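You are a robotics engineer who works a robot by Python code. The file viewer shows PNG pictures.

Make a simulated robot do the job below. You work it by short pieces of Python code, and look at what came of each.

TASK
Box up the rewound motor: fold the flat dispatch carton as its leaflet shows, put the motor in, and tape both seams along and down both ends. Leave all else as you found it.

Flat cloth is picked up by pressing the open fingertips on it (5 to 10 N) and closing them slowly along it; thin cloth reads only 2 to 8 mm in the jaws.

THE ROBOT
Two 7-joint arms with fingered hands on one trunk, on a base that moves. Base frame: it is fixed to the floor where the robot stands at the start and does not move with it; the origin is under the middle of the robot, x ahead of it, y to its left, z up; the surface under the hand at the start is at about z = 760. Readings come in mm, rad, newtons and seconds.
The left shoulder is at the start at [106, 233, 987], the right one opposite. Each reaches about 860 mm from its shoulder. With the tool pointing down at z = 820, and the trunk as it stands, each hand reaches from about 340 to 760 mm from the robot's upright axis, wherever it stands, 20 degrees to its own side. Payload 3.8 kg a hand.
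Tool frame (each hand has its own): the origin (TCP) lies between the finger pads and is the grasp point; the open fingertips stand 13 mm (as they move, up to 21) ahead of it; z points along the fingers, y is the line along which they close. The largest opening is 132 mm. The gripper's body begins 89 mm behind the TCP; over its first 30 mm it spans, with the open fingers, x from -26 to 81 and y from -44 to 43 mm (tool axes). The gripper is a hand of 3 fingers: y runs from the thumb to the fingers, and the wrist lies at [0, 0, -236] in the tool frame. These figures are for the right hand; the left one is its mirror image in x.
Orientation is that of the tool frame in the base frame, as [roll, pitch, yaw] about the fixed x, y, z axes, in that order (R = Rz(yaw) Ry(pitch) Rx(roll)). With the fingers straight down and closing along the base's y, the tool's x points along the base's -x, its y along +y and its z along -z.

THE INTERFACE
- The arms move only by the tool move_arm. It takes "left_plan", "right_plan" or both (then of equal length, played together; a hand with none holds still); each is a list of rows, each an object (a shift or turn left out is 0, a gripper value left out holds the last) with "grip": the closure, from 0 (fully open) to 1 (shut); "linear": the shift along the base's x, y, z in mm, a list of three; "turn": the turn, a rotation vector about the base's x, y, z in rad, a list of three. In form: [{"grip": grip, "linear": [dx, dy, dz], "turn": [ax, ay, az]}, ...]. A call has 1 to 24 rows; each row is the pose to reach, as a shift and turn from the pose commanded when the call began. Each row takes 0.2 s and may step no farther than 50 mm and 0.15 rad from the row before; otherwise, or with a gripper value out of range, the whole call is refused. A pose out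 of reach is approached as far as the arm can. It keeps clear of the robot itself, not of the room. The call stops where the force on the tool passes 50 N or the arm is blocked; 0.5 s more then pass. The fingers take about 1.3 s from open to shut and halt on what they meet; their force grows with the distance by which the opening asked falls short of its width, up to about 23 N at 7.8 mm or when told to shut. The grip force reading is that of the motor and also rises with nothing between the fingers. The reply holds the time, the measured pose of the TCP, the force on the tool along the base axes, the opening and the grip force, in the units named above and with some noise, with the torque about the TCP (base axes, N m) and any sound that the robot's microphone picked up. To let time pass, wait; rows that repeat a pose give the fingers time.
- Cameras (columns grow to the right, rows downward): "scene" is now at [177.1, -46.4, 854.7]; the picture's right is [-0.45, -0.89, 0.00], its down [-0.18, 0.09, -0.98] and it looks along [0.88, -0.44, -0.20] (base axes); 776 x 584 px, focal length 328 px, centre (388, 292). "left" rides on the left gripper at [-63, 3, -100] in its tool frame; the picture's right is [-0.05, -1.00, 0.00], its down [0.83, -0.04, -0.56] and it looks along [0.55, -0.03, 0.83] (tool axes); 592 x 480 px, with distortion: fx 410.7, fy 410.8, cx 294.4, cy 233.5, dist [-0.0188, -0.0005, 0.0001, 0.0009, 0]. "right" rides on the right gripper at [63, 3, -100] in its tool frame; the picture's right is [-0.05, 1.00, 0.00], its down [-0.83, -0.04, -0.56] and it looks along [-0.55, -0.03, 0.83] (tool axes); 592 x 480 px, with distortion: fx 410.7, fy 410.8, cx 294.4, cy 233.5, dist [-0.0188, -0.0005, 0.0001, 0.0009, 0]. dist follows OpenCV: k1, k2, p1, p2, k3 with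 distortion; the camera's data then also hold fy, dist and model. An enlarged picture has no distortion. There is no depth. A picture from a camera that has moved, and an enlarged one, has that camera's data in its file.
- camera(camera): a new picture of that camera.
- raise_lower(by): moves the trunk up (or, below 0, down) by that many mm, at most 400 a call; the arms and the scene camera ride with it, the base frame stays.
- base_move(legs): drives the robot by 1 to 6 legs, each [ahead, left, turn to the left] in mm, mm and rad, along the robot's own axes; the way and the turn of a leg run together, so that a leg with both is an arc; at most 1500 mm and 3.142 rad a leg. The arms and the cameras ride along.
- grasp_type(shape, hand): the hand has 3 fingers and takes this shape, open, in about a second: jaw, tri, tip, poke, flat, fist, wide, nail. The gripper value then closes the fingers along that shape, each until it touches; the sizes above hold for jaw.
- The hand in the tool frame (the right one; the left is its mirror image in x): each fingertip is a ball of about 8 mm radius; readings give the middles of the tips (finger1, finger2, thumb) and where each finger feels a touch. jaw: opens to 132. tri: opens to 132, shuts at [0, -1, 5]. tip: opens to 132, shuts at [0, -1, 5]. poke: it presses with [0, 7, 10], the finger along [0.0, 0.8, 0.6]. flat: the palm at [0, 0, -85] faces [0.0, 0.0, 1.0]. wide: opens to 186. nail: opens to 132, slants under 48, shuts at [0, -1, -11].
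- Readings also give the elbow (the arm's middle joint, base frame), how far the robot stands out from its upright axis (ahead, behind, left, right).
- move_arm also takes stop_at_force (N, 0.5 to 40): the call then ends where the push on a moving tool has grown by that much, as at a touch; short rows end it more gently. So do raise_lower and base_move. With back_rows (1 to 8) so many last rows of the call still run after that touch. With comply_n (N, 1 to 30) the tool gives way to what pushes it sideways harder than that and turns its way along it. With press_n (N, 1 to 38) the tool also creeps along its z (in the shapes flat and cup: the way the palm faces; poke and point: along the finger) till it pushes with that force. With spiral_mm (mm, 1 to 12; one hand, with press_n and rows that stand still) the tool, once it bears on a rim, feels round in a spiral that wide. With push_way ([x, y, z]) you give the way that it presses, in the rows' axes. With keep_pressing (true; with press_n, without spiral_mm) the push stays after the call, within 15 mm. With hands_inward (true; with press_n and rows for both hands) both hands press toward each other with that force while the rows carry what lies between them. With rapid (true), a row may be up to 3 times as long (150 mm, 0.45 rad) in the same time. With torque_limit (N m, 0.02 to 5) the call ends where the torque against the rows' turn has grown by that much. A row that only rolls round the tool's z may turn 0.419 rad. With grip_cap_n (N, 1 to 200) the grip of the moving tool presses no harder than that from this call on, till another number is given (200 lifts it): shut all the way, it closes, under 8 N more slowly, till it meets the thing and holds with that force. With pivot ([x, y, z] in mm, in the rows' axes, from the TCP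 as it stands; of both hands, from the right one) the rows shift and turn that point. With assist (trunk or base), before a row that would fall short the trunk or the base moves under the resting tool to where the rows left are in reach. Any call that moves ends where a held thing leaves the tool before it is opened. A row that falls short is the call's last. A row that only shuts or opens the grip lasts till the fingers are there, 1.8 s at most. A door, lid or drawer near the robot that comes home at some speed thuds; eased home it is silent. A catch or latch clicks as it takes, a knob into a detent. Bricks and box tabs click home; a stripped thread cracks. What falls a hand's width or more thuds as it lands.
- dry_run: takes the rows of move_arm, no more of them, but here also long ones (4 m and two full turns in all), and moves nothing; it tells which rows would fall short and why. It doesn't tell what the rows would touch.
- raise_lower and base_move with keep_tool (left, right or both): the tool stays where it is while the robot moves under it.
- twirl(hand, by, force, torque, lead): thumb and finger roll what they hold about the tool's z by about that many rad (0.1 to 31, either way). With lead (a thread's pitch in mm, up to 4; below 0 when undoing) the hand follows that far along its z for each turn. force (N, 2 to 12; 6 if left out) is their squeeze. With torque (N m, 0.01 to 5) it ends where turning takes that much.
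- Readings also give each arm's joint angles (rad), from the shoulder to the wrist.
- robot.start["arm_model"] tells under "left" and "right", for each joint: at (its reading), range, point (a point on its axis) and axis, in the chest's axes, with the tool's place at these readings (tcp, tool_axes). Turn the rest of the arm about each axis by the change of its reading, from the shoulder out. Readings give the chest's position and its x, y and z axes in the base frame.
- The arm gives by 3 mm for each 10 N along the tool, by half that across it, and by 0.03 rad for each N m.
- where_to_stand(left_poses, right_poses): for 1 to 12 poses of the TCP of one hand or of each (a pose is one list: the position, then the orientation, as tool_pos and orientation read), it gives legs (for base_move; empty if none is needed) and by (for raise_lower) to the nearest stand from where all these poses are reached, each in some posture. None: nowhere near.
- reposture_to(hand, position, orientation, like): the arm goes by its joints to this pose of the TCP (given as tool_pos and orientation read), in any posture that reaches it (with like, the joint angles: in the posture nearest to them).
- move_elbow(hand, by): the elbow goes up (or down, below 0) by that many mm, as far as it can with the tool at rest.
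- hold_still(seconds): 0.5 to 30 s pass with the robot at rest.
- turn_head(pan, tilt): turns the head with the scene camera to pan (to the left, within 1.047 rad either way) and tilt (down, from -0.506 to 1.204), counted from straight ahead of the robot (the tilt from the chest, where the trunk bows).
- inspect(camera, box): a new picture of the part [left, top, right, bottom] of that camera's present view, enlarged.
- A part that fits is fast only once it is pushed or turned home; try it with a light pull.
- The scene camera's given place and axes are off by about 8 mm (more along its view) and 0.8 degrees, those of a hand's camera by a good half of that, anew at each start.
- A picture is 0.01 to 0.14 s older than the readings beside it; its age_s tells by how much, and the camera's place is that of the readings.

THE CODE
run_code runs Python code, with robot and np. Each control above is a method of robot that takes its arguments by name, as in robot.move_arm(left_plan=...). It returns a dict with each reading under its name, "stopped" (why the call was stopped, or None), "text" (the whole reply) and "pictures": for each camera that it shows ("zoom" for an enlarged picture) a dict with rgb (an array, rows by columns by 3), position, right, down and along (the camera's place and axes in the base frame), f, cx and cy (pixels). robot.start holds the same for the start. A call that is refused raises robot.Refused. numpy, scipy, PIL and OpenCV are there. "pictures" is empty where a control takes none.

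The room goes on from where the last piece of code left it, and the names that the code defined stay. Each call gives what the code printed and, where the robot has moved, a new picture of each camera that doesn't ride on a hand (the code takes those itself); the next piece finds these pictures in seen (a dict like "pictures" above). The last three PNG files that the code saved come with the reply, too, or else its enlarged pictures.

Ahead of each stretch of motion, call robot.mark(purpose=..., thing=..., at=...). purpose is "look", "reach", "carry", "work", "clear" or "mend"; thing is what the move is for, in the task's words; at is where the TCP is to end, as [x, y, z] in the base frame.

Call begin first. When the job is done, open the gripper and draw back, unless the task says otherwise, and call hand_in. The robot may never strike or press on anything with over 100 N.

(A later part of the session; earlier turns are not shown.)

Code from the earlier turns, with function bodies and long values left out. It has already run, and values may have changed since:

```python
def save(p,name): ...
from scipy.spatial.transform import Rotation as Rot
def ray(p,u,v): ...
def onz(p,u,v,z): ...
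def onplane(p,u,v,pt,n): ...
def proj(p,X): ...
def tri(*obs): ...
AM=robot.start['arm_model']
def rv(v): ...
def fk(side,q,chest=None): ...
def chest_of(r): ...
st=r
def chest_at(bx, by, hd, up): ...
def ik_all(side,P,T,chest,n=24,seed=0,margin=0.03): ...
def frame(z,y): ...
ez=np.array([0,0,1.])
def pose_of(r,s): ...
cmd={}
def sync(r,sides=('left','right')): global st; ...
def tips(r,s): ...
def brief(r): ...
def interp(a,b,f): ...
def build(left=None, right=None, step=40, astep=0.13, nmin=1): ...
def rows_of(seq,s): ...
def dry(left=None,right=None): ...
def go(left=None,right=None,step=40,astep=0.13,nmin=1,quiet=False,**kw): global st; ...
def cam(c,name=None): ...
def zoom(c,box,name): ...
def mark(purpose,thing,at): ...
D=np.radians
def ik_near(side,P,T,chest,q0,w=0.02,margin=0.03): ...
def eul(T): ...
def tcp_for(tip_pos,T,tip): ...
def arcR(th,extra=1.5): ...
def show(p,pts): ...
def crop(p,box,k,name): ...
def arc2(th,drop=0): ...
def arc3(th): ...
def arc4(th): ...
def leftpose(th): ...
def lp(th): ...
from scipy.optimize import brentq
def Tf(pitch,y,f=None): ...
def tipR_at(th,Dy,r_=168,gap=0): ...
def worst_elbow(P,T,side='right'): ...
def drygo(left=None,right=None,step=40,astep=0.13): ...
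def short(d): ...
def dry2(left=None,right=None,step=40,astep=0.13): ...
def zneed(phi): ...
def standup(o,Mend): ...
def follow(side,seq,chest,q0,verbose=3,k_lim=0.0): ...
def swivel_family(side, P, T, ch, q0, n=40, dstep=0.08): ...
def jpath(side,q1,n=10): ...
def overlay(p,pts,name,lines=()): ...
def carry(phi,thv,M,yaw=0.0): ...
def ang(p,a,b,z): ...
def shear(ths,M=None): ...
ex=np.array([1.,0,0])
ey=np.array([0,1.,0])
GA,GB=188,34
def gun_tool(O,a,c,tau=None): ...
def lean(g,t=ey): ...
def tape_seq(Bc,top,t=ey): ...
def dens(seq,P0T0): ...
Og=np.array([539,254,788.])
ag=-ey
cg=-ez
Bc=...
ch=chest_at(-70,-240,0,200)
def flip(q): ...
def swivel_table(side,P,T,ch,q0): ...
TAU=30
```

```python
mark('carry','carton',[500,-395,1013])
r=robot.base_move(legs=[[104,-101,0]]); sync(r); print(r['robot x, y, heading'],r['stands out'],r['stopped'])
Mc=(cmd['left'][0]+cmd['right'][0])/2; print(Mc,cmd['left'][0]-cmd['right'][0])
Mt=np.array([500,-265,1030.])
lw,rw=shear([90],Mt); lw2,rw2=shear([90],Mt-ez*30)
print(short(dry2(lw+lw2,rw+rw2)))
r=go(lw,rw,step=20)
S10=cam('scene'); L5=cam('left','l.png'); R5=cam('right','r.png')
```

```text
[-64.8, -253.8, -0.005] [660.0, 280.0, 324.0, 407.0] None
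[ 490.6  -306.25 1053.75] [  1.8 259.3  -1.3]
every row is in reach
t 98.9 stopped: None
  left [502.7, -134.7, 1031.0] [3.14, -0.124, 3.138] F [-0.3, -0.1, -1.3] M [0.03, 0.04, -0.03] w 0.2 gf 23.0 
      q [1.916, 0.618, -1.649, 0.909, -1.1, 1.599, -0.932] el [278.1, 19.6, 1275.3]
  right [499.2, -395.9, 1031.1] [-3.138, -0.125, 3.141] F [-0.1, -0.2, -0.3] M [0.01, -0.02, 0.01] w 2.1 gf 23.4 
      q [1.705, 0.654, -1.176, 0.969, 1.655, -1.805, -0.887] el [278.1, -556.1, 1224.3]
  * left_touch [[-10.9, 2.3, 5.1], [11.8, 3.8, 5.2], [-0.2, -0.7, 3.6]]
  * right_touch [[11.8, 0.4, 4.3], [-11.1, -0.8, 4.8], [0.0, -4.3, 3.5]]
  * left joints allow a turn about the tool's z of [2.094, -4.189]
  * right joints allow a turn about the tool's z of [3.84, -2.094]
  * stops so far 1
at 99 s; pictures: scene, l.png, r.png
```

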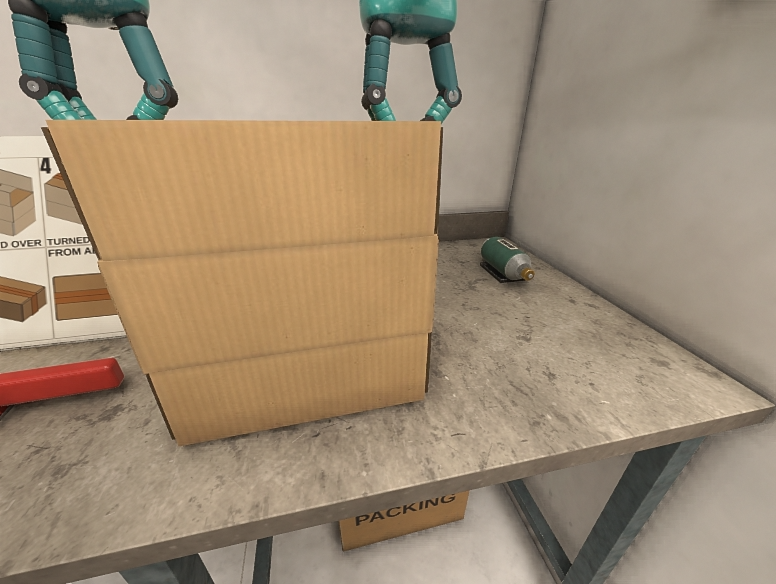

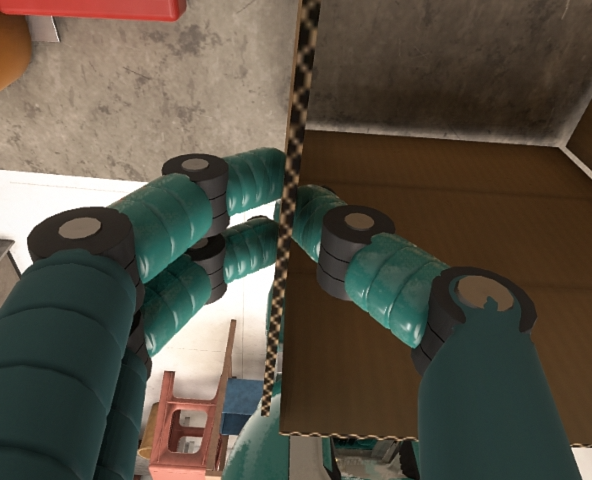

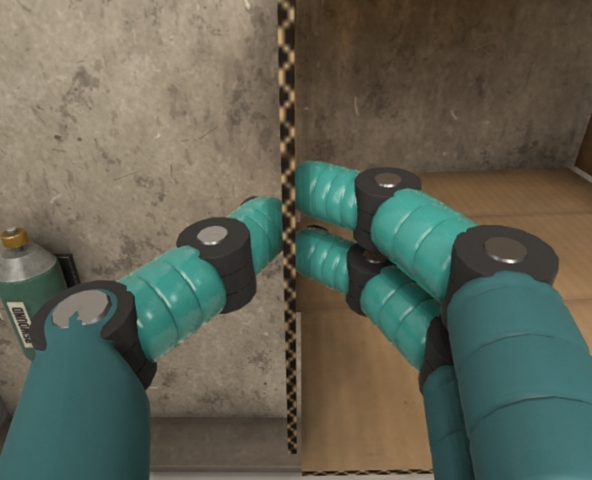

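```python
def wid(p,a,b,w):
    # find the height at which two level points are w apart
    f=lambda x: np.linalg.norm(onplane(p,*a,[x,0,0],ex)-onplane(p,*b,[x,0,0],ex))-w
    x=brentq(f,200,900); return onplane(p,*a,[x,0,0],ex),onplane(p,*b,[x,0,0],ex)
print(wid(S10,(49,121),(441,121),253)); print(wid(S10,(178,444),(425,400),253)); print(wid(S10,(98,261),(437,235),262),wid(S10,(144,373),(432,332),262))
mark('carry','carton',[500,-395,1015])
lw,rw=shear([90],Mt-ez*22)
r=go(lw,rw,step=2,stop_at_force=2.5)
```

```text
(array([ 405.58, -134.95, 1053.33]), array([ 405.58, -387.95, 1051.97]))
(array([ 390.33, -132.58,  777.46]), array([ 390.33, -385.43,  768.67]))
(array([ 403.19, -128.66,  963.7 ]), array([ 403.19, -390.64,  960.8 ])) (array([ 396.78, -128.38,  862.86]), array([ 396.78, -390.34,  858.47]))
t 100.1 stopped: stopped in row 4 (left hand): the force on the tool changed by as much as was asked; the commanded pose now lies on the row's line, as far along as the tool got
  left [500.7, -135.3, 1026.7] [3.14, -0.124, 3.138] F [-0.2, 0.4, 0.3] M [-0.04, 0.01, -0.02] w 0.2 gf 22.9 
      q [1.913, 0.62, -1.649, 0.918, -1.101, 1.593, -0.927] el [276.7, 23.3, 1276.1]
  right [498.3, -394.8, 1027.6] [-3.14, -0.124, -3.141] F [-0.8, -0.1, 0.0] M [-0.02, -0.1, 0.0] w 2.1 gf 22.6 
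      q [1.7, 0.654, -1.175, 0.974, 1.653, -1.801, -0.883] el [279.8, -554.0, 1223.2]
  * left_touch [[-11.3, 1.9, 5.0], [12.4, 3.2, 4.5], [0.3, -1.4, 4.0]]
  * right_touch [[12.0, 0.0, 3.9], [-10.6, -1.1, 4.0], [0.0, -4.4, 3.5]]
  * left joints allow a turn about the tool's z of [2.094, -4.189]
  * right joints allow a turn about the tool's z of [3.84, -2.094]
  * stops so far 1
  * stopped in row 4 (left hand) the force on the tool changed by as much as was asked; the commanded pose now lies on the row's line, as far along as the tool got
at 100 s; pictures: scene
```

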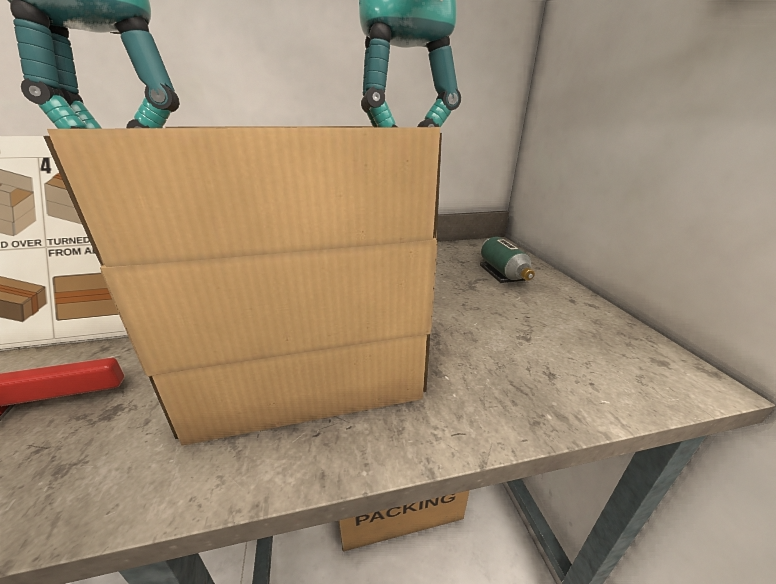

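```python
piv=np.array([575,0,760.]); Rr=rv(ey*D(-3))
def rot_about(pose,piv,Rr):
    P,T=pose; return piv+Rr@(P-piv),Rr@T
a=rot_about(cmd['left'],piv,Rr); b=rot_about(cmd['right'],piv,Rr)
mark('carry','carton',b[0])
r=go([a+(None,)],[b+(None,)],step=4)
mark('clear','carton',b[0])
r=go([a+(0.8,),a+(0.8,)],[b+(0.8,),b+(0.8,)],nmin=2)
L5=cam('left','l.png'); R5=cam('right','r.png')
```

```text
t 101.4 stopped: None
  left [487.6, -133.7, 1025.3] [-3.138, -0.068, -3.141] F [0.0, -0.4, 4.5] M [0.03, 0.04, -0.03] w 0.2 gf 23.1 
      q [1.923, 0.712, -1.651, 1.127, -1.133, 1.501, -0.819] el [269.1, 50.8, 1287.7]
  right [484.4, -394.7, 1024.3] [3.139, -0.068, 3.14] F [1.4, 0.1, 5.4] M [0.0, 0.0, -0.01] w 2.2 gf 23.0 
      q [1.663, 0.733, -1.157, 1.169, 1.637, -1.754, -0.777] el [272.3, -582.6, 1220.5]
  * left_touch [[-10.8, 2.0, 5.4], [12.2, 3.7, 5.7], [0.3, -1.5, 4.5]]
  * right_touch [[11.9, 0.0, 3.9], [-11.0, -1.3, 4.4], [0.2, -4.4, 2.9]]
  * left joints allow a turn about the tool's z of [2.094, -4.189]
  * right joints allow a turn about the tool's z of [3.84, -2.094]
  * stops so far 1
t 104.0 stopped: None
  left [487.4, -134.5, 1025.7] [-3.138, -0.07, -3.139] F [-0.3, -0.2, -0.6] M [0.0, -0.04, 0.01] w 26.5 gf 0.1 
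      q [1.925, 0.712, -1.651, 1.124, -1.133, 1.504, -0.819] el [269.1, 50.8, 1287.7]
  right [485.5, -395.0, 1026.2] [-3.141, -0.068, 3.141] F [0.6, 0.1, 0.1] M [0.01, -0.01, -0.01] w 27.3 gf 0.1 
      q [1.667, 0.731, -1.155, 1.164, 1.639, -1.758, -0.78] el [270.4, -581.6, 1223.5]
  * left_mean force [0.07, -0.11, -0.04]
  * right_mean force [0.12, -0.14, -0.06]
  * left joints allow a turn about the tool's z of [2.094, -4.189]
  * right joints allow a turn about the tool's z of [3.84, -2.094]
  * stops so far 1
at 104 s; pictures: scene, l.png, r.png
```

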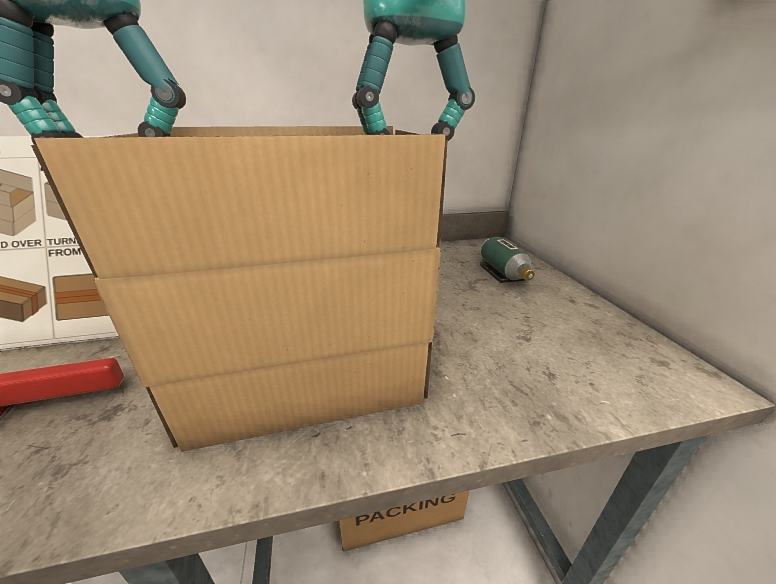

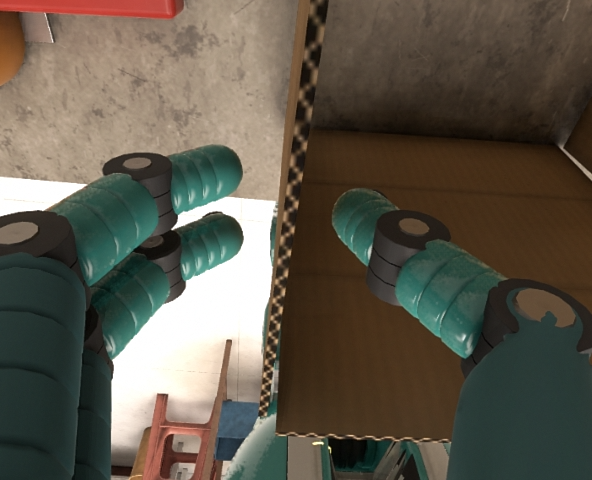

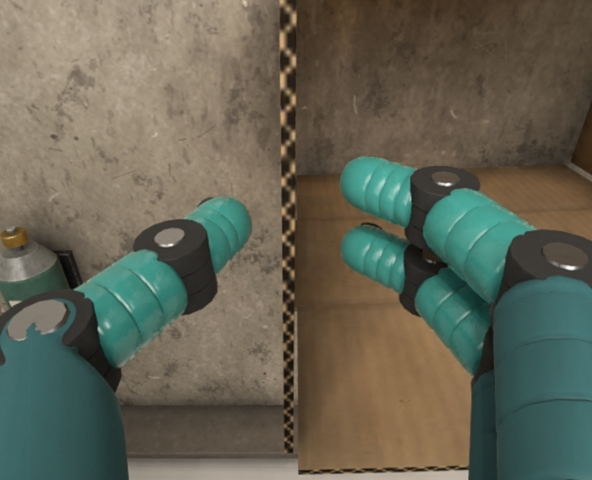

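```python
S11=seen['scene']
b1=onz(S11,181,450,760); b2=onz(S11,424,404,760); print(b1,b2,np.linalg.norm(b1-b2))
nn=np.cross(b1-b2,ez); nn/=np.linalg.norm(nn)
for nm,(u,v) in dict(tl=(35,138),tr=(445,135),c1l=(95,279),c1r=(440,248),c2l=(147,387),c2r=(433,342)).items(): print(nm,onplane(S11,u,v,b1,nn))
for z_ in (1040,1045):
  print('L short',ang(L5,(263,415),(319,2),z_)); print('L near long',ang(L5,(277,434),(450,440),z_))
  print('R short',ang(R5,(289,452),(288,2),z_)); print('R far long',ang(R5,(299,472),(460,467),z_))
print('bottom near',ang(L5,(315,128),(552,144),760),'bottom far',ang(R5,(300,174),(565,166),760))
```

```text
[ 397.62 -128.4   760.  ] [ 392.46 -385.33  760.  ] 256.97542169931364
tl [ 397.62 -128.41 1044.59]
tr [ 392.44 -386.27 1042.92]
c1l [ 397.69 -124.8   952.25]
c1r [ 392.38 -389.58  952.47]
c2l [ 397.69 -125.1   846.54]
c2r [ 392.36 -390.23  848.87]
L short (-3.7, array([ 408., -126., 1040.]), array([ 546., -135., 1040.]))
L near long (-91.2, array([ 394., -132., 1040.]), array([ 392., -202., 1040.]))
R short (176.8, array([ 577., -400., 1040.]), array([ 432., -392., 1040.]))
R far long (90.1, array([ 590., -397., 1040.]), array([ 590., -335., 1040.]))
L short (-3.7, array([ 418., -127., 1045.]), array([ 546., -135., 1045.]))
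L near long (-91.2, array([ 404., -132., 1045.]), array([ 403., -198., 1045.]))
R short (176.8, array([ 569., -400., 1045.]), array([ 432., -392., 1045.]))
R far long (90.1, array([ 582., -397., 1045.]), array([ 582., -338., 1045.]))
bottom near (-90.9, array([ 402., -157.,  760.]), array([ 399., -384.,  760.])) bottom far (89.1, array([ 578., -394.,  760.]), array([ 582., -140.,  760.]))
at 104 s; pictures: none, as the robot has not moved
```

```python
sync(st)
ns=np.array([0.06,1,0]); ns/=np.linalg.norm(ns); xs=np.cross(ns,ez)
HL=np.array([488,-132,951.]); HR=np.array([488,-394.5,951.])
def short_fold(side,phi,r_=72,dx=0,lean_=0):
    sg=1 if side=='left' else -1; H=HL if sg>0 else HR; inn=-sg*ns
    c=H+xs*dx+(inn*np.sin(D(phi))+ez*np.cos(D(phi)))*r_+(-inn*np.cos(D(phi))+ez*np.sin(D(phi)))*10.5
    z=-ez*np.cos(D(lean_))+inn*np.sin(D(lean_)); T=frame(z,ns)
    return c-T@np.array([0,sg*21.5,5.]),T,None
phis=[0,10,20,32,44,56,68,80,92,104,114,122,128,128,128,128]
Lw=[short_fold('left',p,70+5*min(1,p/90),-20*min(1,p/90),10*min(1,p/90)) for p in phis]
Rw=[short_fold('right',p,70+5*min(1,p/90),20*min(1,p/90),10*min(1,p/90)) for p in phis]
print(cmd['left'][0],Lw[0][0],Lw[-1][0],cmd['right'][0],Rw[0][0],Rw[-1][0])
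print(short(dry2(Lw,Rw)))
```

```text
[ 487.4 -134.5 1025.7] [ 487.34 -142.98 1026.  ] [ 462.89 -216.52  921.76] [ 485.5 -395.  1026.2] [ 488.66 -383.52 1026.  ] [ 513.11 -309.98  921.76]
every row is in reach
at 104 s; pictures: scene
```

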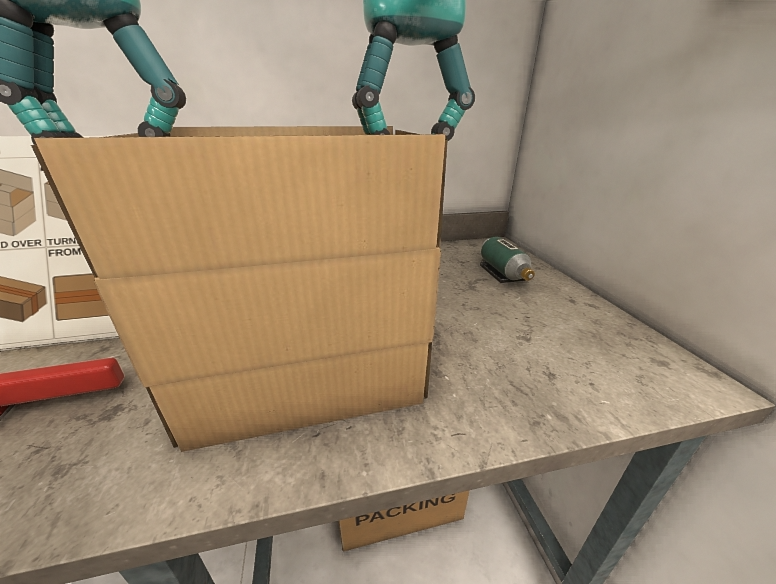

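```python
mark('work','carton short flaps',Rw[8][0])
r=go(Lw[:9]+[Lw[8]]*2,Rw[:9]+[Rw[8]]*2,stop_at_force=8)
L5=cam('left','l.png'); R5=cam('right','r.png')
```

```text
t 108.4 stopped: stopped in row 7 (right hand): the force on the tool changed by as much as was asked; the commanded pose now lies on the row's line, as far along as the tool got
  left [469.9, -209.1, 1005.7] [-3.031, 0.007, 3.081] F [-0.1, 1.0, 2.1] M [0.06, -0.03, 0.04] w 26.4 gf 0.0 
      q [1.902, 0.675, -1.6, 1.276, -1.176, 1.326, -0.7] el [274.7, 39.7, 1277.4]
  right [505.8, -317.6, 1001.9] [3.029, 0.001, 3.079] F [0.3, -1.7, 2.0] M [-0.11, 0.0, 0.01] w 25.9 gf 0.1 
      q [1.642, 0.592, -1.121, 1.091, 1.581, -1.611, -0.674] el [284.3, -540.5, 1201.3]
  * left_touch [[-15.7, 16.4, 13.3], None, None]
  * right_touch [None, None, [5.2, -21.9, 13.0]]
  * left joints allow a turn about the tool's z of [2.269, -4.189]
  * right joints allow a turn about the tool's z of [3.665, -2.269]
  * stops so far 1
  * stopped in row 7 (right hand) the force on the tool changed by as much as was asked; the commanded pose now lies on the row's line, as far along as the tool got
at 108 s; pictures: scene, l.png, r.png
```

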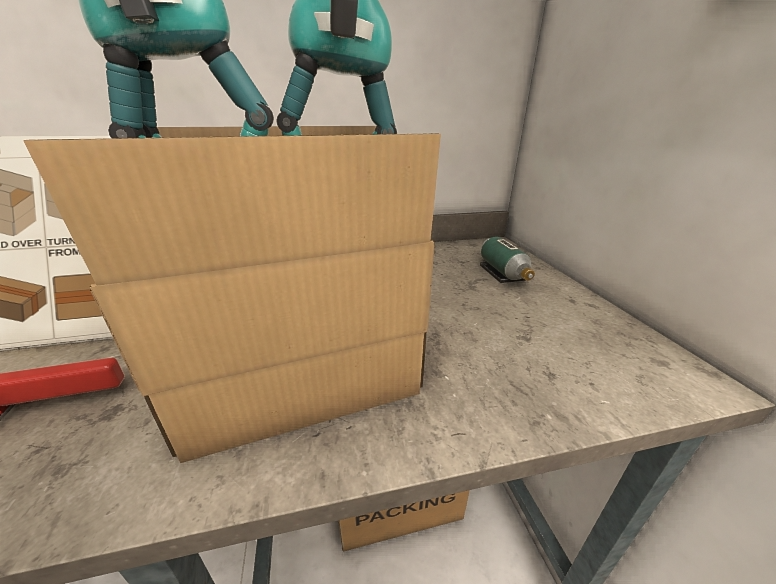

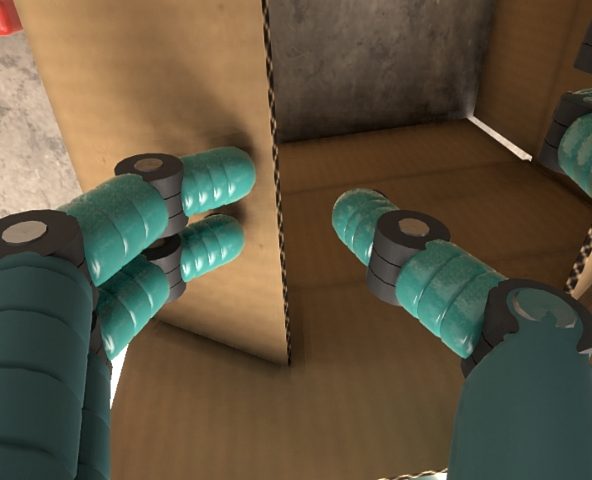

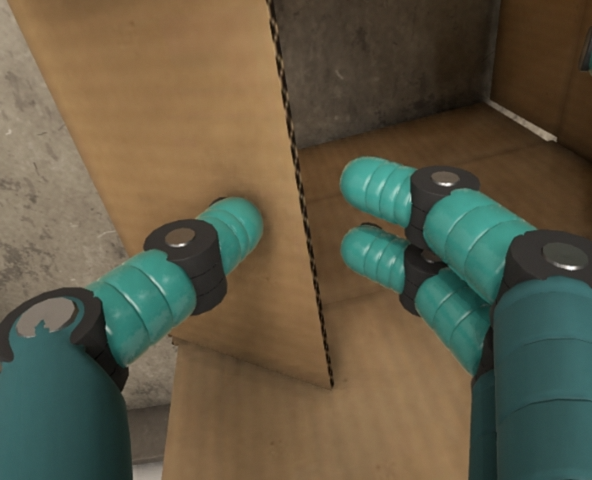

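```python
S12=seen['scene']
b1=onz(S12,181,461,760); b2=onz(S12,420,394,760); print(b1,b2,np.linalg.norm(b1-b2),np.degrees(np.arctan2(*(b1-b2)[1::-1])))
for z_ in (992,998):
    print('L tip edge',ang(L5,(290,365),(265,2),z_),'R tip edge',ang(R5,(332,387),(271,2),z_))
print('L hinge',ang(L5,(20,0),(82,205),953),'R hinge',ang(R5,(10,0),(140,268),953))
print('bottom near',ang(L5,(280,142),(467,119),760),'bottom far',ang(R5,(300,150),(485,101),760))
print(tips(st,'left'),tips(st,'right'))
```

```text
[ 384.32 -131.77  760.  ] [ 408.1  -385.92  760.  ] 255.26646829831216 95.34657774534104
L tip edge (1.7, array([ 392., -208.,  992.]), array([ 524., -204.,  992.])) R tip edge (-178.1, array([ 600., -312.,  992.]), array([ 451., -317.,  992.]))
L tip edge (1.7, array([ 399., -208.,  998.]), array([ 525., -204.,  998.])) R tip edge (-178.1, array([ 592., -312.,  998.]), array([ 450., -317.,  998.]))
L hinge (178.7, array([ 524., -131.,  953.]), array([ 452., -129.,  953.])) R hinge (3.1, array([ 443., -393.,  953.]), array([ 548., -387.,  953.]))
bottom near (-85.5, array([ 400., -223.,  760.]), array([ 413., -391.,  760.])) bottom far (96.6, array([ 586., -295.,  760.]), array([ 567., -128.,  760.]))
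[[ 482.96 -192.67  999.35]
 [ 459.22 -187.86  997.7 ]
 [ 469.12 -231.95 1004.62]] [[ 495.77 -295.5   999.28]
 [ 519.39 -297.46  999.05]
 [ 504.46 -335.96  995.59]]
at 108 s; pictures: none, as the robot has not moved
```

```python
sync(st)
tl_=np.array(st['left_fingertips'][0]); tr_=np.array(st['right_fingertips'][2])
cL=tips(st,'left'); cR=tips(st,'right')
iL=int(np.argmin(cL[:2,0])); tl_=np.array(st['left_fingertips'][iL]); bL=cL[iL]; bR=cR[2]
T0L=cmd['left'][1]; T0R=cmd['right'][1]
def sf(side,phi):
    sg=1 if side=='left' else -1; b0=bL if sg>0 else bR; T0=T0L if sg>0 else T0R; tp=tl_ if sg>0 else tr_; r0=73 if sg>0 else 70
    inn=-sg*ey
    def c(ph,r_): return (inn*np.sin(D(ph))+ez*np.cos(D(ph)))*r_+(-inn*np.cos(D(ph))+ez*np.sin(D(ph)))*10.5
    f=min(1,(phi-59)/25); g=min(1,(phi-59)/35)
    b=b0-c(59,r0)+c(phi,r0-0.12*(phi-59))+ex*sg*9*f
    T=rv(-ex*sg*D(5*g))@T0; T=rv(-ez*D(22*g))@T
    return b-T@tp,T,None
phis=[64,70,76,83,90,97,104,111,118,124,128]
Lw=[sf('left',p) for p in phis]; Rw=[sf('right',p) for p in phis]
for w in (Lw,Rw):
    P,T,_=w[4]; print(P,T[:,2],'knuckle',P+T@np.array([0,-57 if w is Lw else 57,-55]))
print(short(dry2(Lw,Rw)))
mark('work','carton short flaps',Rw[5][0])
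r=go(Lw[:6],Rw[:6],stop_at_force=8)
L5=cam('left','l.png'); R5=cam('right','r.png')
```

```text
[ 471.43 -222.92  971.22] [-0.06 -0.18 -0.98] knuckle [ 452.93 -264.75 1035.89]
[ 502.67 -307.92  968.75] [ 0.07  0.17 -0.98] knuckle [ 520.76 -266.06 1033.51]
every row is in reach
t 110.7 stopped: None
  left [471.0, -223.3, 961.2] [-2.948, 0.006, 2.698] F [0.0, 0.4, 2.8] M [0.08, 0.01, 0.02] w 27.6 gf 0.2 
      q [1.78, 0.607, -1.536, 1.162, -1.171, 1.326, -1.157] el [286.4, 27.1, 1232.5]
  right [503.4, -308.2, 963.5] [2.931, -0.002, 2.703] F [1.0, 0.0, 2.1] M [-0.06, 0.0, 0.03] w 26.4 gf 0.0 
      q [1.531, 0.639, -1.1, 1.25, 1.506, -1.463, -0.23] el [272.9, -563.8, 1169.1]
  * left_touch [None, [16.3, 20.0, 13.4], None]
  * right_touch [None, None, [-5.5, -25.2, 14.3]]
  * left joints allow a turn about the tool's z of [1.745, -4.712]
  * right joints allow a turn about the tool's z of [3.142, -2.618]
  * stops so far 1
at 111 s; pictures: scene, l.png, r.png
```

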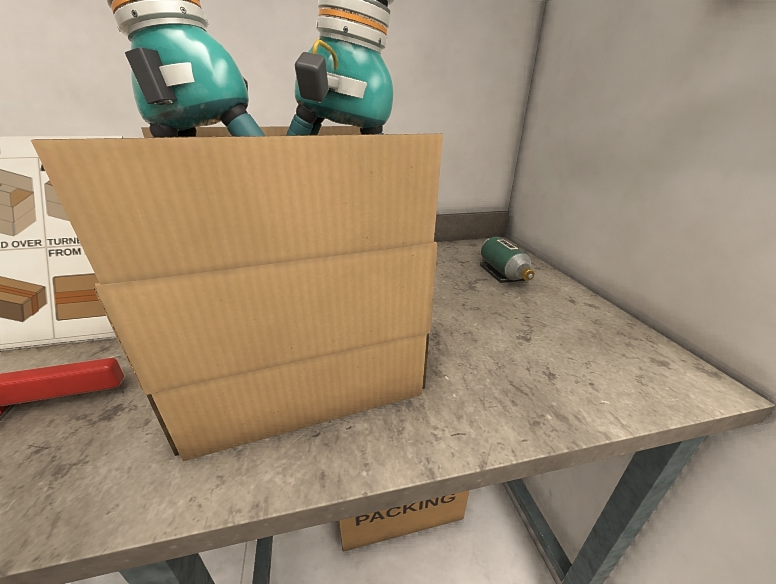

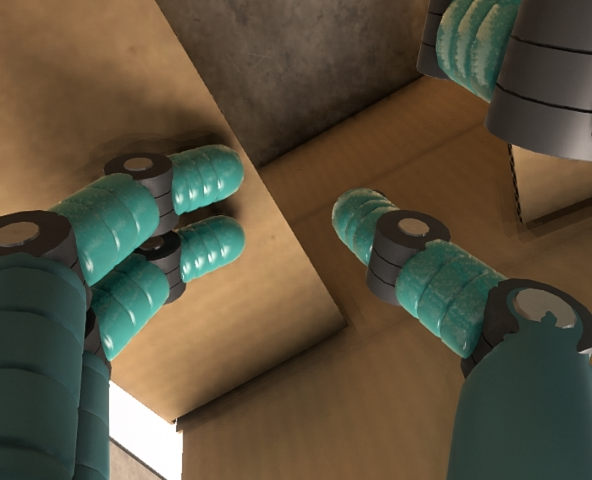

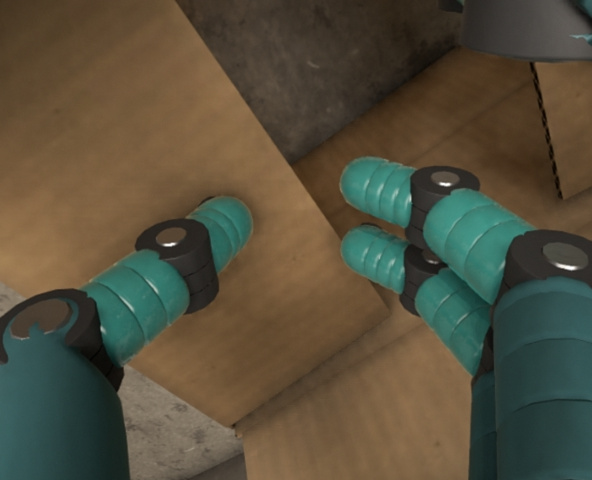

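```python
mark('work','carton short flaps',Rw[-1][0])
r=go(Lw[6:]+[Lw[-1]]*4,Rw[6:]+[Rw[-1]]*4,stop_at_force=8)
L5=cam('left','l.png'); R5=cam('right','r.png')
```

```text
t 113.3 stopped: None
  left [470.7, -213.1, 926.2] [-2.946, 0.006, 2.697] F [-0.9, -3.0, 1.5] M [0.07, 0.02, 0.02] w 27.2 gf 0.0 
      q [1.723, 0.618, -1.553, 1.182, -1.204, 1.272, -1.169] el [281.8, 39.3, 1218.8]
  right [502.5, -317.1, 928.4] [2.929, -0.004, 2.703] F [1.6, 1.9, 2.3] M [0.0, -0.03, 0.01] w 25.9 gf 0.1 
      q [1.47, 0.644, -1.11, 1.262, 1.475, -1.414, -0.246] el [273.6, -577.2, 1150.8]
  * left_mean force [-0.21, -1.67, 2.33]
  * left_touch [None, [16.5, 27.4, 9.5], None]
  * right_mean force [0.98, 1.54, 2.57]
  * right_touch [None, None, [-5.2, -24.5, 15.1]]
  * left joints allow a turn about the tool's z of [1.745, -4.712]
  * right joints allow a turn about the tool's z of [3.316, -2.618]
  * stops so far 1
at 113 s; pictures: scene, l.png, r.png
```

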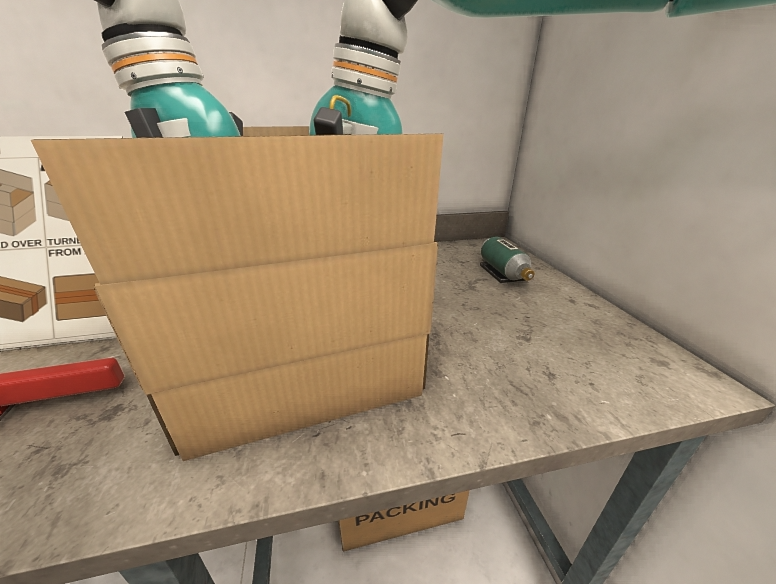

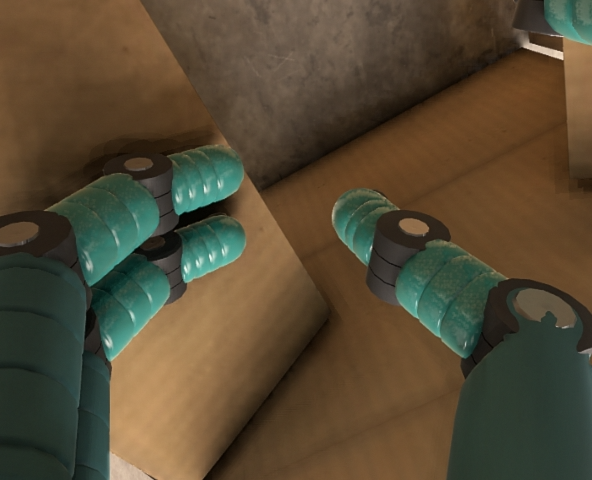

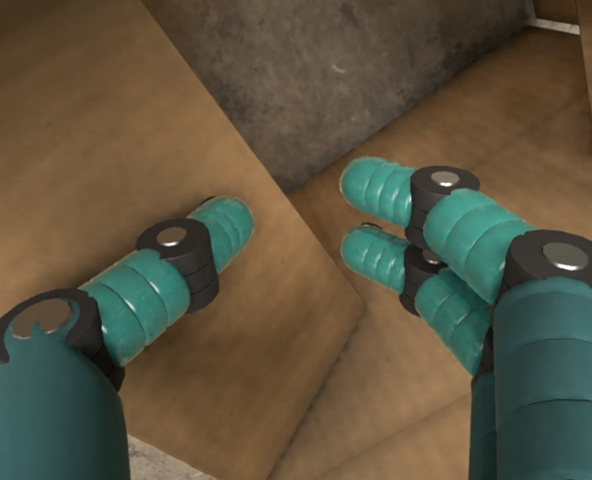

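```python
up=[118,104,90,76,64]
Lw=[sf('left',p) for p in up]; Rw=[sf('right',p) for p in up]
Lw.append((Lw[-1][0]+np.array([10,22,75.]),Lw[-1][1],None)); Rw.append((Rw[-1][0]+np.array([-10,-22,75.]),Rw[-1][1],None))
mark('clear','carton short flaps',Rw[-1][0])
r=go(Lw,Rw,step=25)
L5=cam('left','l.png'); R5=cam('right','r.png')
```

```text
t 116.2 stopped: None
  left [480.0, -189.7, 1070.0] [-3.02, -0.001, 3.022] F [-0.5, -0.2, 0.3] M [0.01, 0.0, 0.0] w 27.1 gf 0.0 
      q [1.972, 0.705, -1.553, 1.168, -1.107, 1.468, -0.85] el [267.5, 43.3, 1299.1]
  right [491.8, -336.2, 1071.8] [3.012, -0.006, 3.025] F [-0.2, -0.2, 0.1] M [-0.03, -0.02, -0.01] w 27.7 gf 0.0 
      q [1.719, 0.686, -1.068, 1.159, 1.656, -1.71, -0.599] el [276.1, -564.3, 1235.2]
  * left joints allow a turn about the tool's z of [2.094, -4.189]
  * right joints allow a turn about the tool's z of [3.665, -2.269]
  * stops so far 1
at 116 s; pictures: scene, l.png, r.png
```

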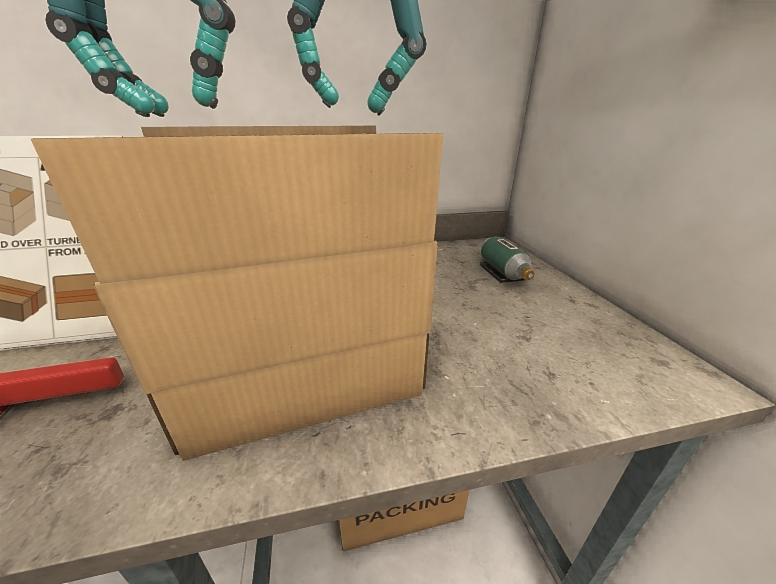

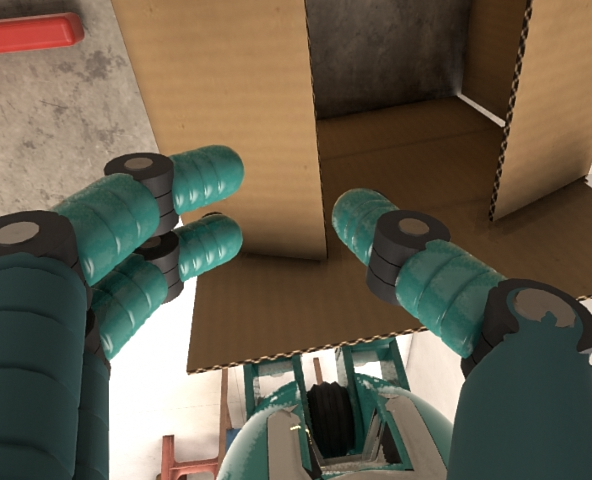

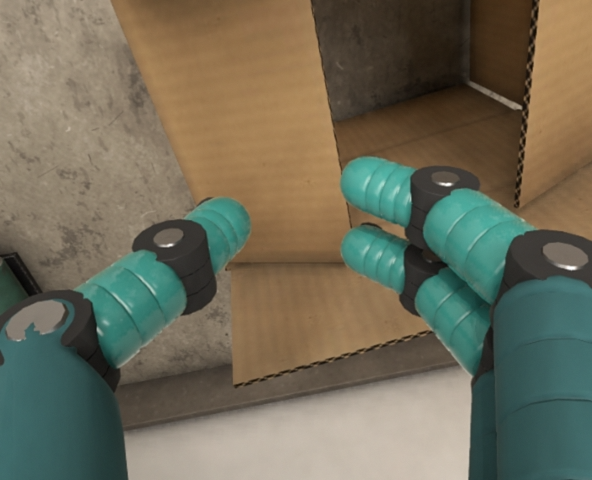

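```python
S13=seen['scene']
b1=onz(S13,183,460,760); b2=onz(S13,423,395,760); print(b1,b2,np.degrees(np.arctan2(*(b1-b2)[1::-1])))
nn=np.cross(b1-b2,ez); nn/=np.linalg.norm(nn); print(nn)
for nm,(u,v) in dict(tl=(32,139),tr=(443,133),c1l=(95,282),c1r=(437,241)).items(): print(nm,onplane(S13,u,v,b1,nn))
print('near top L',tri((S13,32,139),(L5,188,372)),'far top R',tri((S13,375,127),(R5,235,386)))
print('far top L',onz(S13,142,127,1043), 'tri',)
print('L flap near corner',onplane(L5,327,259,b1+nn*np.sign(nn[0])*5,nn),'R flap near corner',onplane(L5,492,221,b1+nn*np.sign(nn[0])*5,nn),'R hinge near',onplane(L5,585,178,b1+nn*np.sign(nn[0])*5,nn))
print('L flap far corner',onplane(R5,518,207,b1+nn*np.sign(nn[0])*180,nn))
print('L hinge',ang(L5,(110,0),(157,150),953),'R hinge',ang(R5,(111,0),(199,203),953))
print('L tip',ang(L5,(327,259),(305,2),975),'R tip',ang(R5,(351,228),(311,2),975))
print('near top',ang(L5,(188,372),(420,330),1043),'far top',ang(R5,(235,386),(428,334),1043))
```

```text
[ 384.4  -133.69  760.  ] [ 405.02 -388.68  760.  ] 94.62389875176652
[ 1.    0.08 -0.  ]
tl [ 384.44 -134.18 1044.11]
tr [ 405.14 -390.08 1042.92]
c1l [ 384.24 -131.72  954.77]
c1r [ 405.29 -391.93  953.48]
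near top L (array([ 383.52, -136.86, 1042.55]), [2.5, 2.5]) far top R (array([ 601.68, -379.6 , 1040.58]), [0.6, 0.6])
far top L [ 599.01 -115.18 1043.  ] tri
L flap near corner [ 396.04 -215.56  985.03] R flap near corner [ 404.15 -315.89  979.75] R hinge near [ 410.31 -391.98  954.31]
L flap far corner [ 570.84 -206.02  986.42]
L hinge (-177.6, array([ 531., -127.,  953.]), array([ 460., -130.,  953.])) R hinge (4.2, array([ 434., -394.,  953.]), array([ 543., -386.,  953.]))
L tip (2.7, array([ 388., -217.,  975.]), array([ 526., -211.,  975.])) R tip (-176.9, array([ 568., -301.,  975.]), array([ 449., -308.,  975.]))
near top (-86.8, array([ 387., -139., 1043.]), array([ 393., -249., 1043.])) far top (93.9, array([ 598., -379., 1043.]), array([ 592., -282., 1043.]))
at 116 s; pictures: none, as the robot has not moved
```

```python
sync(st)
def setbox(x,y,yaw,top):
    global Bc,bc,bt,ZH
    Bc=np.array([x,y,0.]); bc=np.array([np.cos(D(yaw)),np.sin(D(yaw)),0]); bt=np.cross(ez,bc); ZH=top
def B(x,y,z): return Bc+bc*x+bt*y+ez*(ZH+z)
def toB(X): X=np.array(X); return np.array([(X-Bc)@bc,(X-Bc)@bt,X[2]-ZH])
setbox(487,-259,3.7,952)
GH=0.25; gh=57.5   # holder grip and tip half spread
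def holder_T(pitch=30,yaw=28,dz=0):
    d=bc*np.cos(D(yaw))+bt*np.sin(D(yaw)); z=d*np.cos(D(pitch))-ez*np.sin(D(pitch)); T=frame(z,np.cross(ez,d))
    f=np.array([12,gh,5.]); th_=np.array([0,-gh-1,4.])
    a=brentq(lambda a:((T@rv([0,0,a]))@(th_-f))[2]-dz,-0.8,0.8); return T@rv([0,0,a])
fR=np.array([12,gh,5.])
def flap_ball(sg,phi,r0=74,gap=0):
    r_=r0-0.135*max(phi,0); o_=10.3+gap
    return sg*(90-r_*np.sin(D(phi))+o_*np.cos(D(phi))), r_*np.cos(D(phi))+o_*np.sin(D(phi))+1.5*max(phi,0)/90
YC=95
def longR(phi,gap=0,up=0):
    x,z=flap_ball(-1,phi,gap=gap); T=holder_T(dz=29*(1-(max(phi,0)/90)**2)); return B(x,YC,z+up)-T@fR,T,GH
fL=np.array([12.2,21.5,5.])
def longL(phi,gap=0,up=0):
    x,z=flap_ball(1,phi,gap=gap); p=68+17*np.clip((phi-20)/70,0,1); T=frame(bc*np.cos(D(p))-ez*np.sin(D(p)),bt)
    return B(x,YC,z+up)-T@fL,T,0.8
print(holder_T()@fR,holder_T()@np.array([0,-gh-1,4.]),holder_T()@np.array([-12,gh,5.]))
preLw=[longL(0,26,48),longL(0,26)]; preRw=[longR(0,14,42),longR(0,14)]
phis=[0,10,20,30,40,50,60,70,78,84,88]
Lw=[longL(p) for p in phis]; Rw=[longR(p) for p in phis]
print(preLw[0][0],preRw[0][0],Lw[-1][0],Rw[-1][0])
print(short(dry2(preLw,preRw))); print(short(dry2(preLw+Lw,preRw+Rw)))
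ch=chest_of(st)
_=follow('right',dens(preRw+Rw,cmd['right']),ch,st['right_joint angles'],5)
print(min(worst_elbow(P,T) for P,T in dens(preRw+Rw,cmd['right'])))
```

```text
[-29.47  50.51  -7.46] [ 30.82 -49.32  -7.46] [-17.96  54.57  13.2 ]
[ 617.71 -176.89 1083.21] [ 401.16 -214.25 1089.78] [ 522.12 -183.08  972.07] [ 482.4  -216.27  974.03]
every row is in reach
every row is in reach
    right 0 [ 1.7   0.73 -1.06  1.33  1.61 -1.65 -0.55] [ 273. -578. 1232.] 
    right 5 [ 1.65  0.85 -1.08  1.94  1.22 -1.4  -0.43] [ 260. -615. 1227.] 
    right 10 [ 1.58  0.84 -1.19  2.29  0.61 -1.28 -0.38] [ 260. -619. 1201.] 
    right 15 [ 1.49  0.81 -1.26  2.16  0.49 -1.15 -0.4 ] [ 260. -619. 1170.] 
    right 20 [ 1.37  0.76 -1.25  2.    0.41 -1.02 -0.33] [ 255. -616. 1130.] 
    right 23 [ 1.3   0.74 -1.23  1.97  0.35 -1.   -0.25] [ 250. -617. 1106.] 
-621
at 116 s; pictures: scene
```

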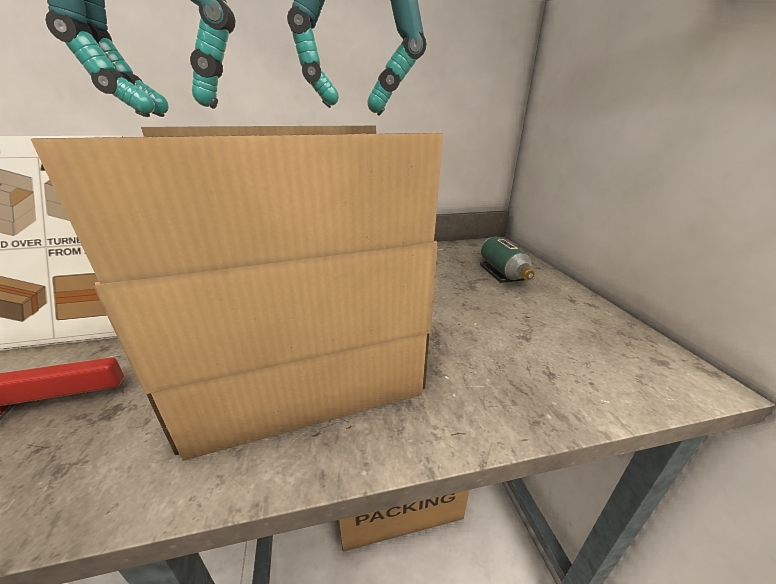

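```python
mark('reach','carton long flaps',preRw[-1][0])
r=go(preLw,preRw,step=30)
print([toB(x) for x in tips(r,'left')],[toB(x) for x in tips(r,'right')],r['right_fingertips'])
L5=cam('left','l.png'); R5=cam('right','r.png')
```

```text
t 119.2 stopped: None
  left [617.8, -178.0, 1038.4] [-3.138, 0.381, -3.077] F [-0.6, 0.1, 0.6] M [0.01, 0.0, -0.03] w 27.1 gf 0.3 
      q [1.932, 0.492, -1.672, 0.813, -1.408, 1.21, -0.777] el [280.2, -19.9, 1270.6]
  right [401.6, -214.3, 1048.4] [-2.827, 1.023, -2.22] F [-0.7, 0.5, 0.0] M [0.01, 0.02, 0.0] w 96.6 gf 0.1 
      q [1.477, 0.806, -1.253, 2.279, 0.456, -1.26, -0.367] el [256.7, -618.5, 1165.7]
  * left joints allow a turn about the tool's z of [2.094, -3.84]
  * right joints allow a turn about the tool's z of [3.84, -4.189]
  * stops so far 1
[array([147.93,  93.28,  86.67]), array([126.52,  93.97,  77.45]), array([137.62,  49.78,  83.36])] [array([-114.31,   93.38,   74.81]), array([-105.06,  104.46,   94.47]), array([-47.37,   3.88, 103.17])] [[12.3, 56.5, 4.0], [-12.0, 57.4, 5.9], [0.5, -58.2, 4.4]]
at 119 s; pictures: scene, l.png, r.png
```

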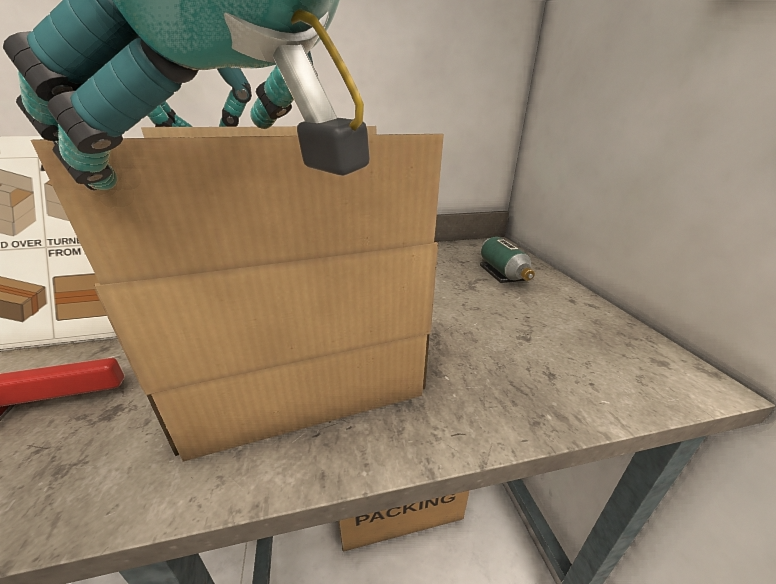

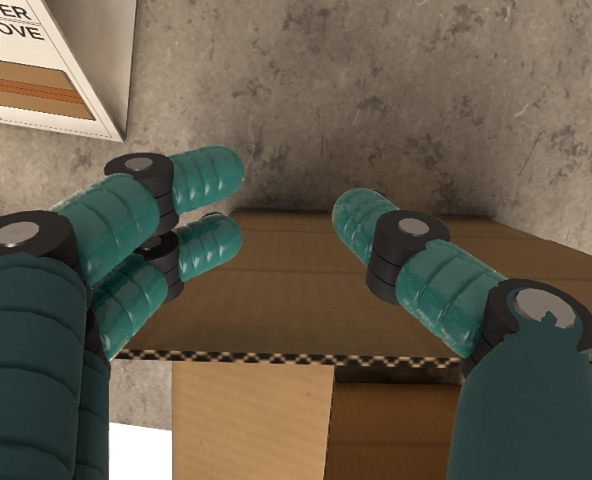

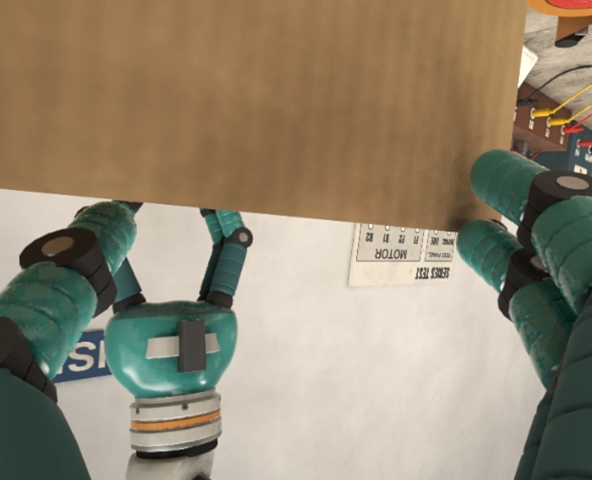

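```python
print('far flap top',toB(onz(L5,290,358,1043)),'far foot',toB(onz(L5,290,211,760)))
mark('work','carton long flaps',Rw[8][0])
r=go([longL(0,12)]+Lw[:9],[longR(0,10)]+Rw[:9],stop_at_force=10)
print([toB(x) for x in tips(r,'left')],[toB(x) for x in tips(r,'right')])
L5=cam('left','l.png'); R5=cam('right','r.png')
```

```text
far flap top [95.48 72.01 91.  ] far foot [  96.65   68.22 -192.  ]
t 121.5 stopped: stopped in row 4 (left hand): the force on the tool changed by as much as was asked; the commanded pose now lies on the row's line, as far along as the tool got
  left [586.8, -179.1, 1038.3] [-3.136, 0.389, -3.081] F [4.4, -0.3, 0.0] M [-0.03, 0.0, -0.16] w 26.6 gf 0.1 
      q [1.963, 0.599, -1.691, 1.073, -1.45, 1.185, -0.621] el [274.5, 13.8, 1286.3]
  right [421.1, -212.1, 1047.6] [-2.847, 1.023, -2.224] F [-5.2, 0.6, 0.5] M [0.08, 0.06, 0.29] w 101.1 gf 0.1 
      q [1.478, 0.819, -1.243, 2.217, 0.489, -1.178, -0.408] el [254.7, -622.4, 1169.7]
  * left_touch [None, [17.9, 36.9, -12.3], None]
  * right_touch [None, [-9.2, 56.8, 11.8], None]
  * left joints allow a turn about the tool's z of [2.269, -3.665]
  * right joints allow a turn about the tool's z of [3.84, -4.189]
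  * stops so far 1
  * stopped in row 4 (left hand) the force on the tool changed by as much as was asked; the commanded pose now lies on the row's line, as far along as the tool got
[array([117.02,  94.12,  86.63]), array([95.11, 94.71, 77.32]), array([106.53,  50.67,  83.31])] [array([-95.44,  94.04,  74.56]), array([-87.6 , 106.11,  94.92]), array([-27.14,   4.15, 102.64])]
at 122 s; pictures: scene, l.png, r.png
```

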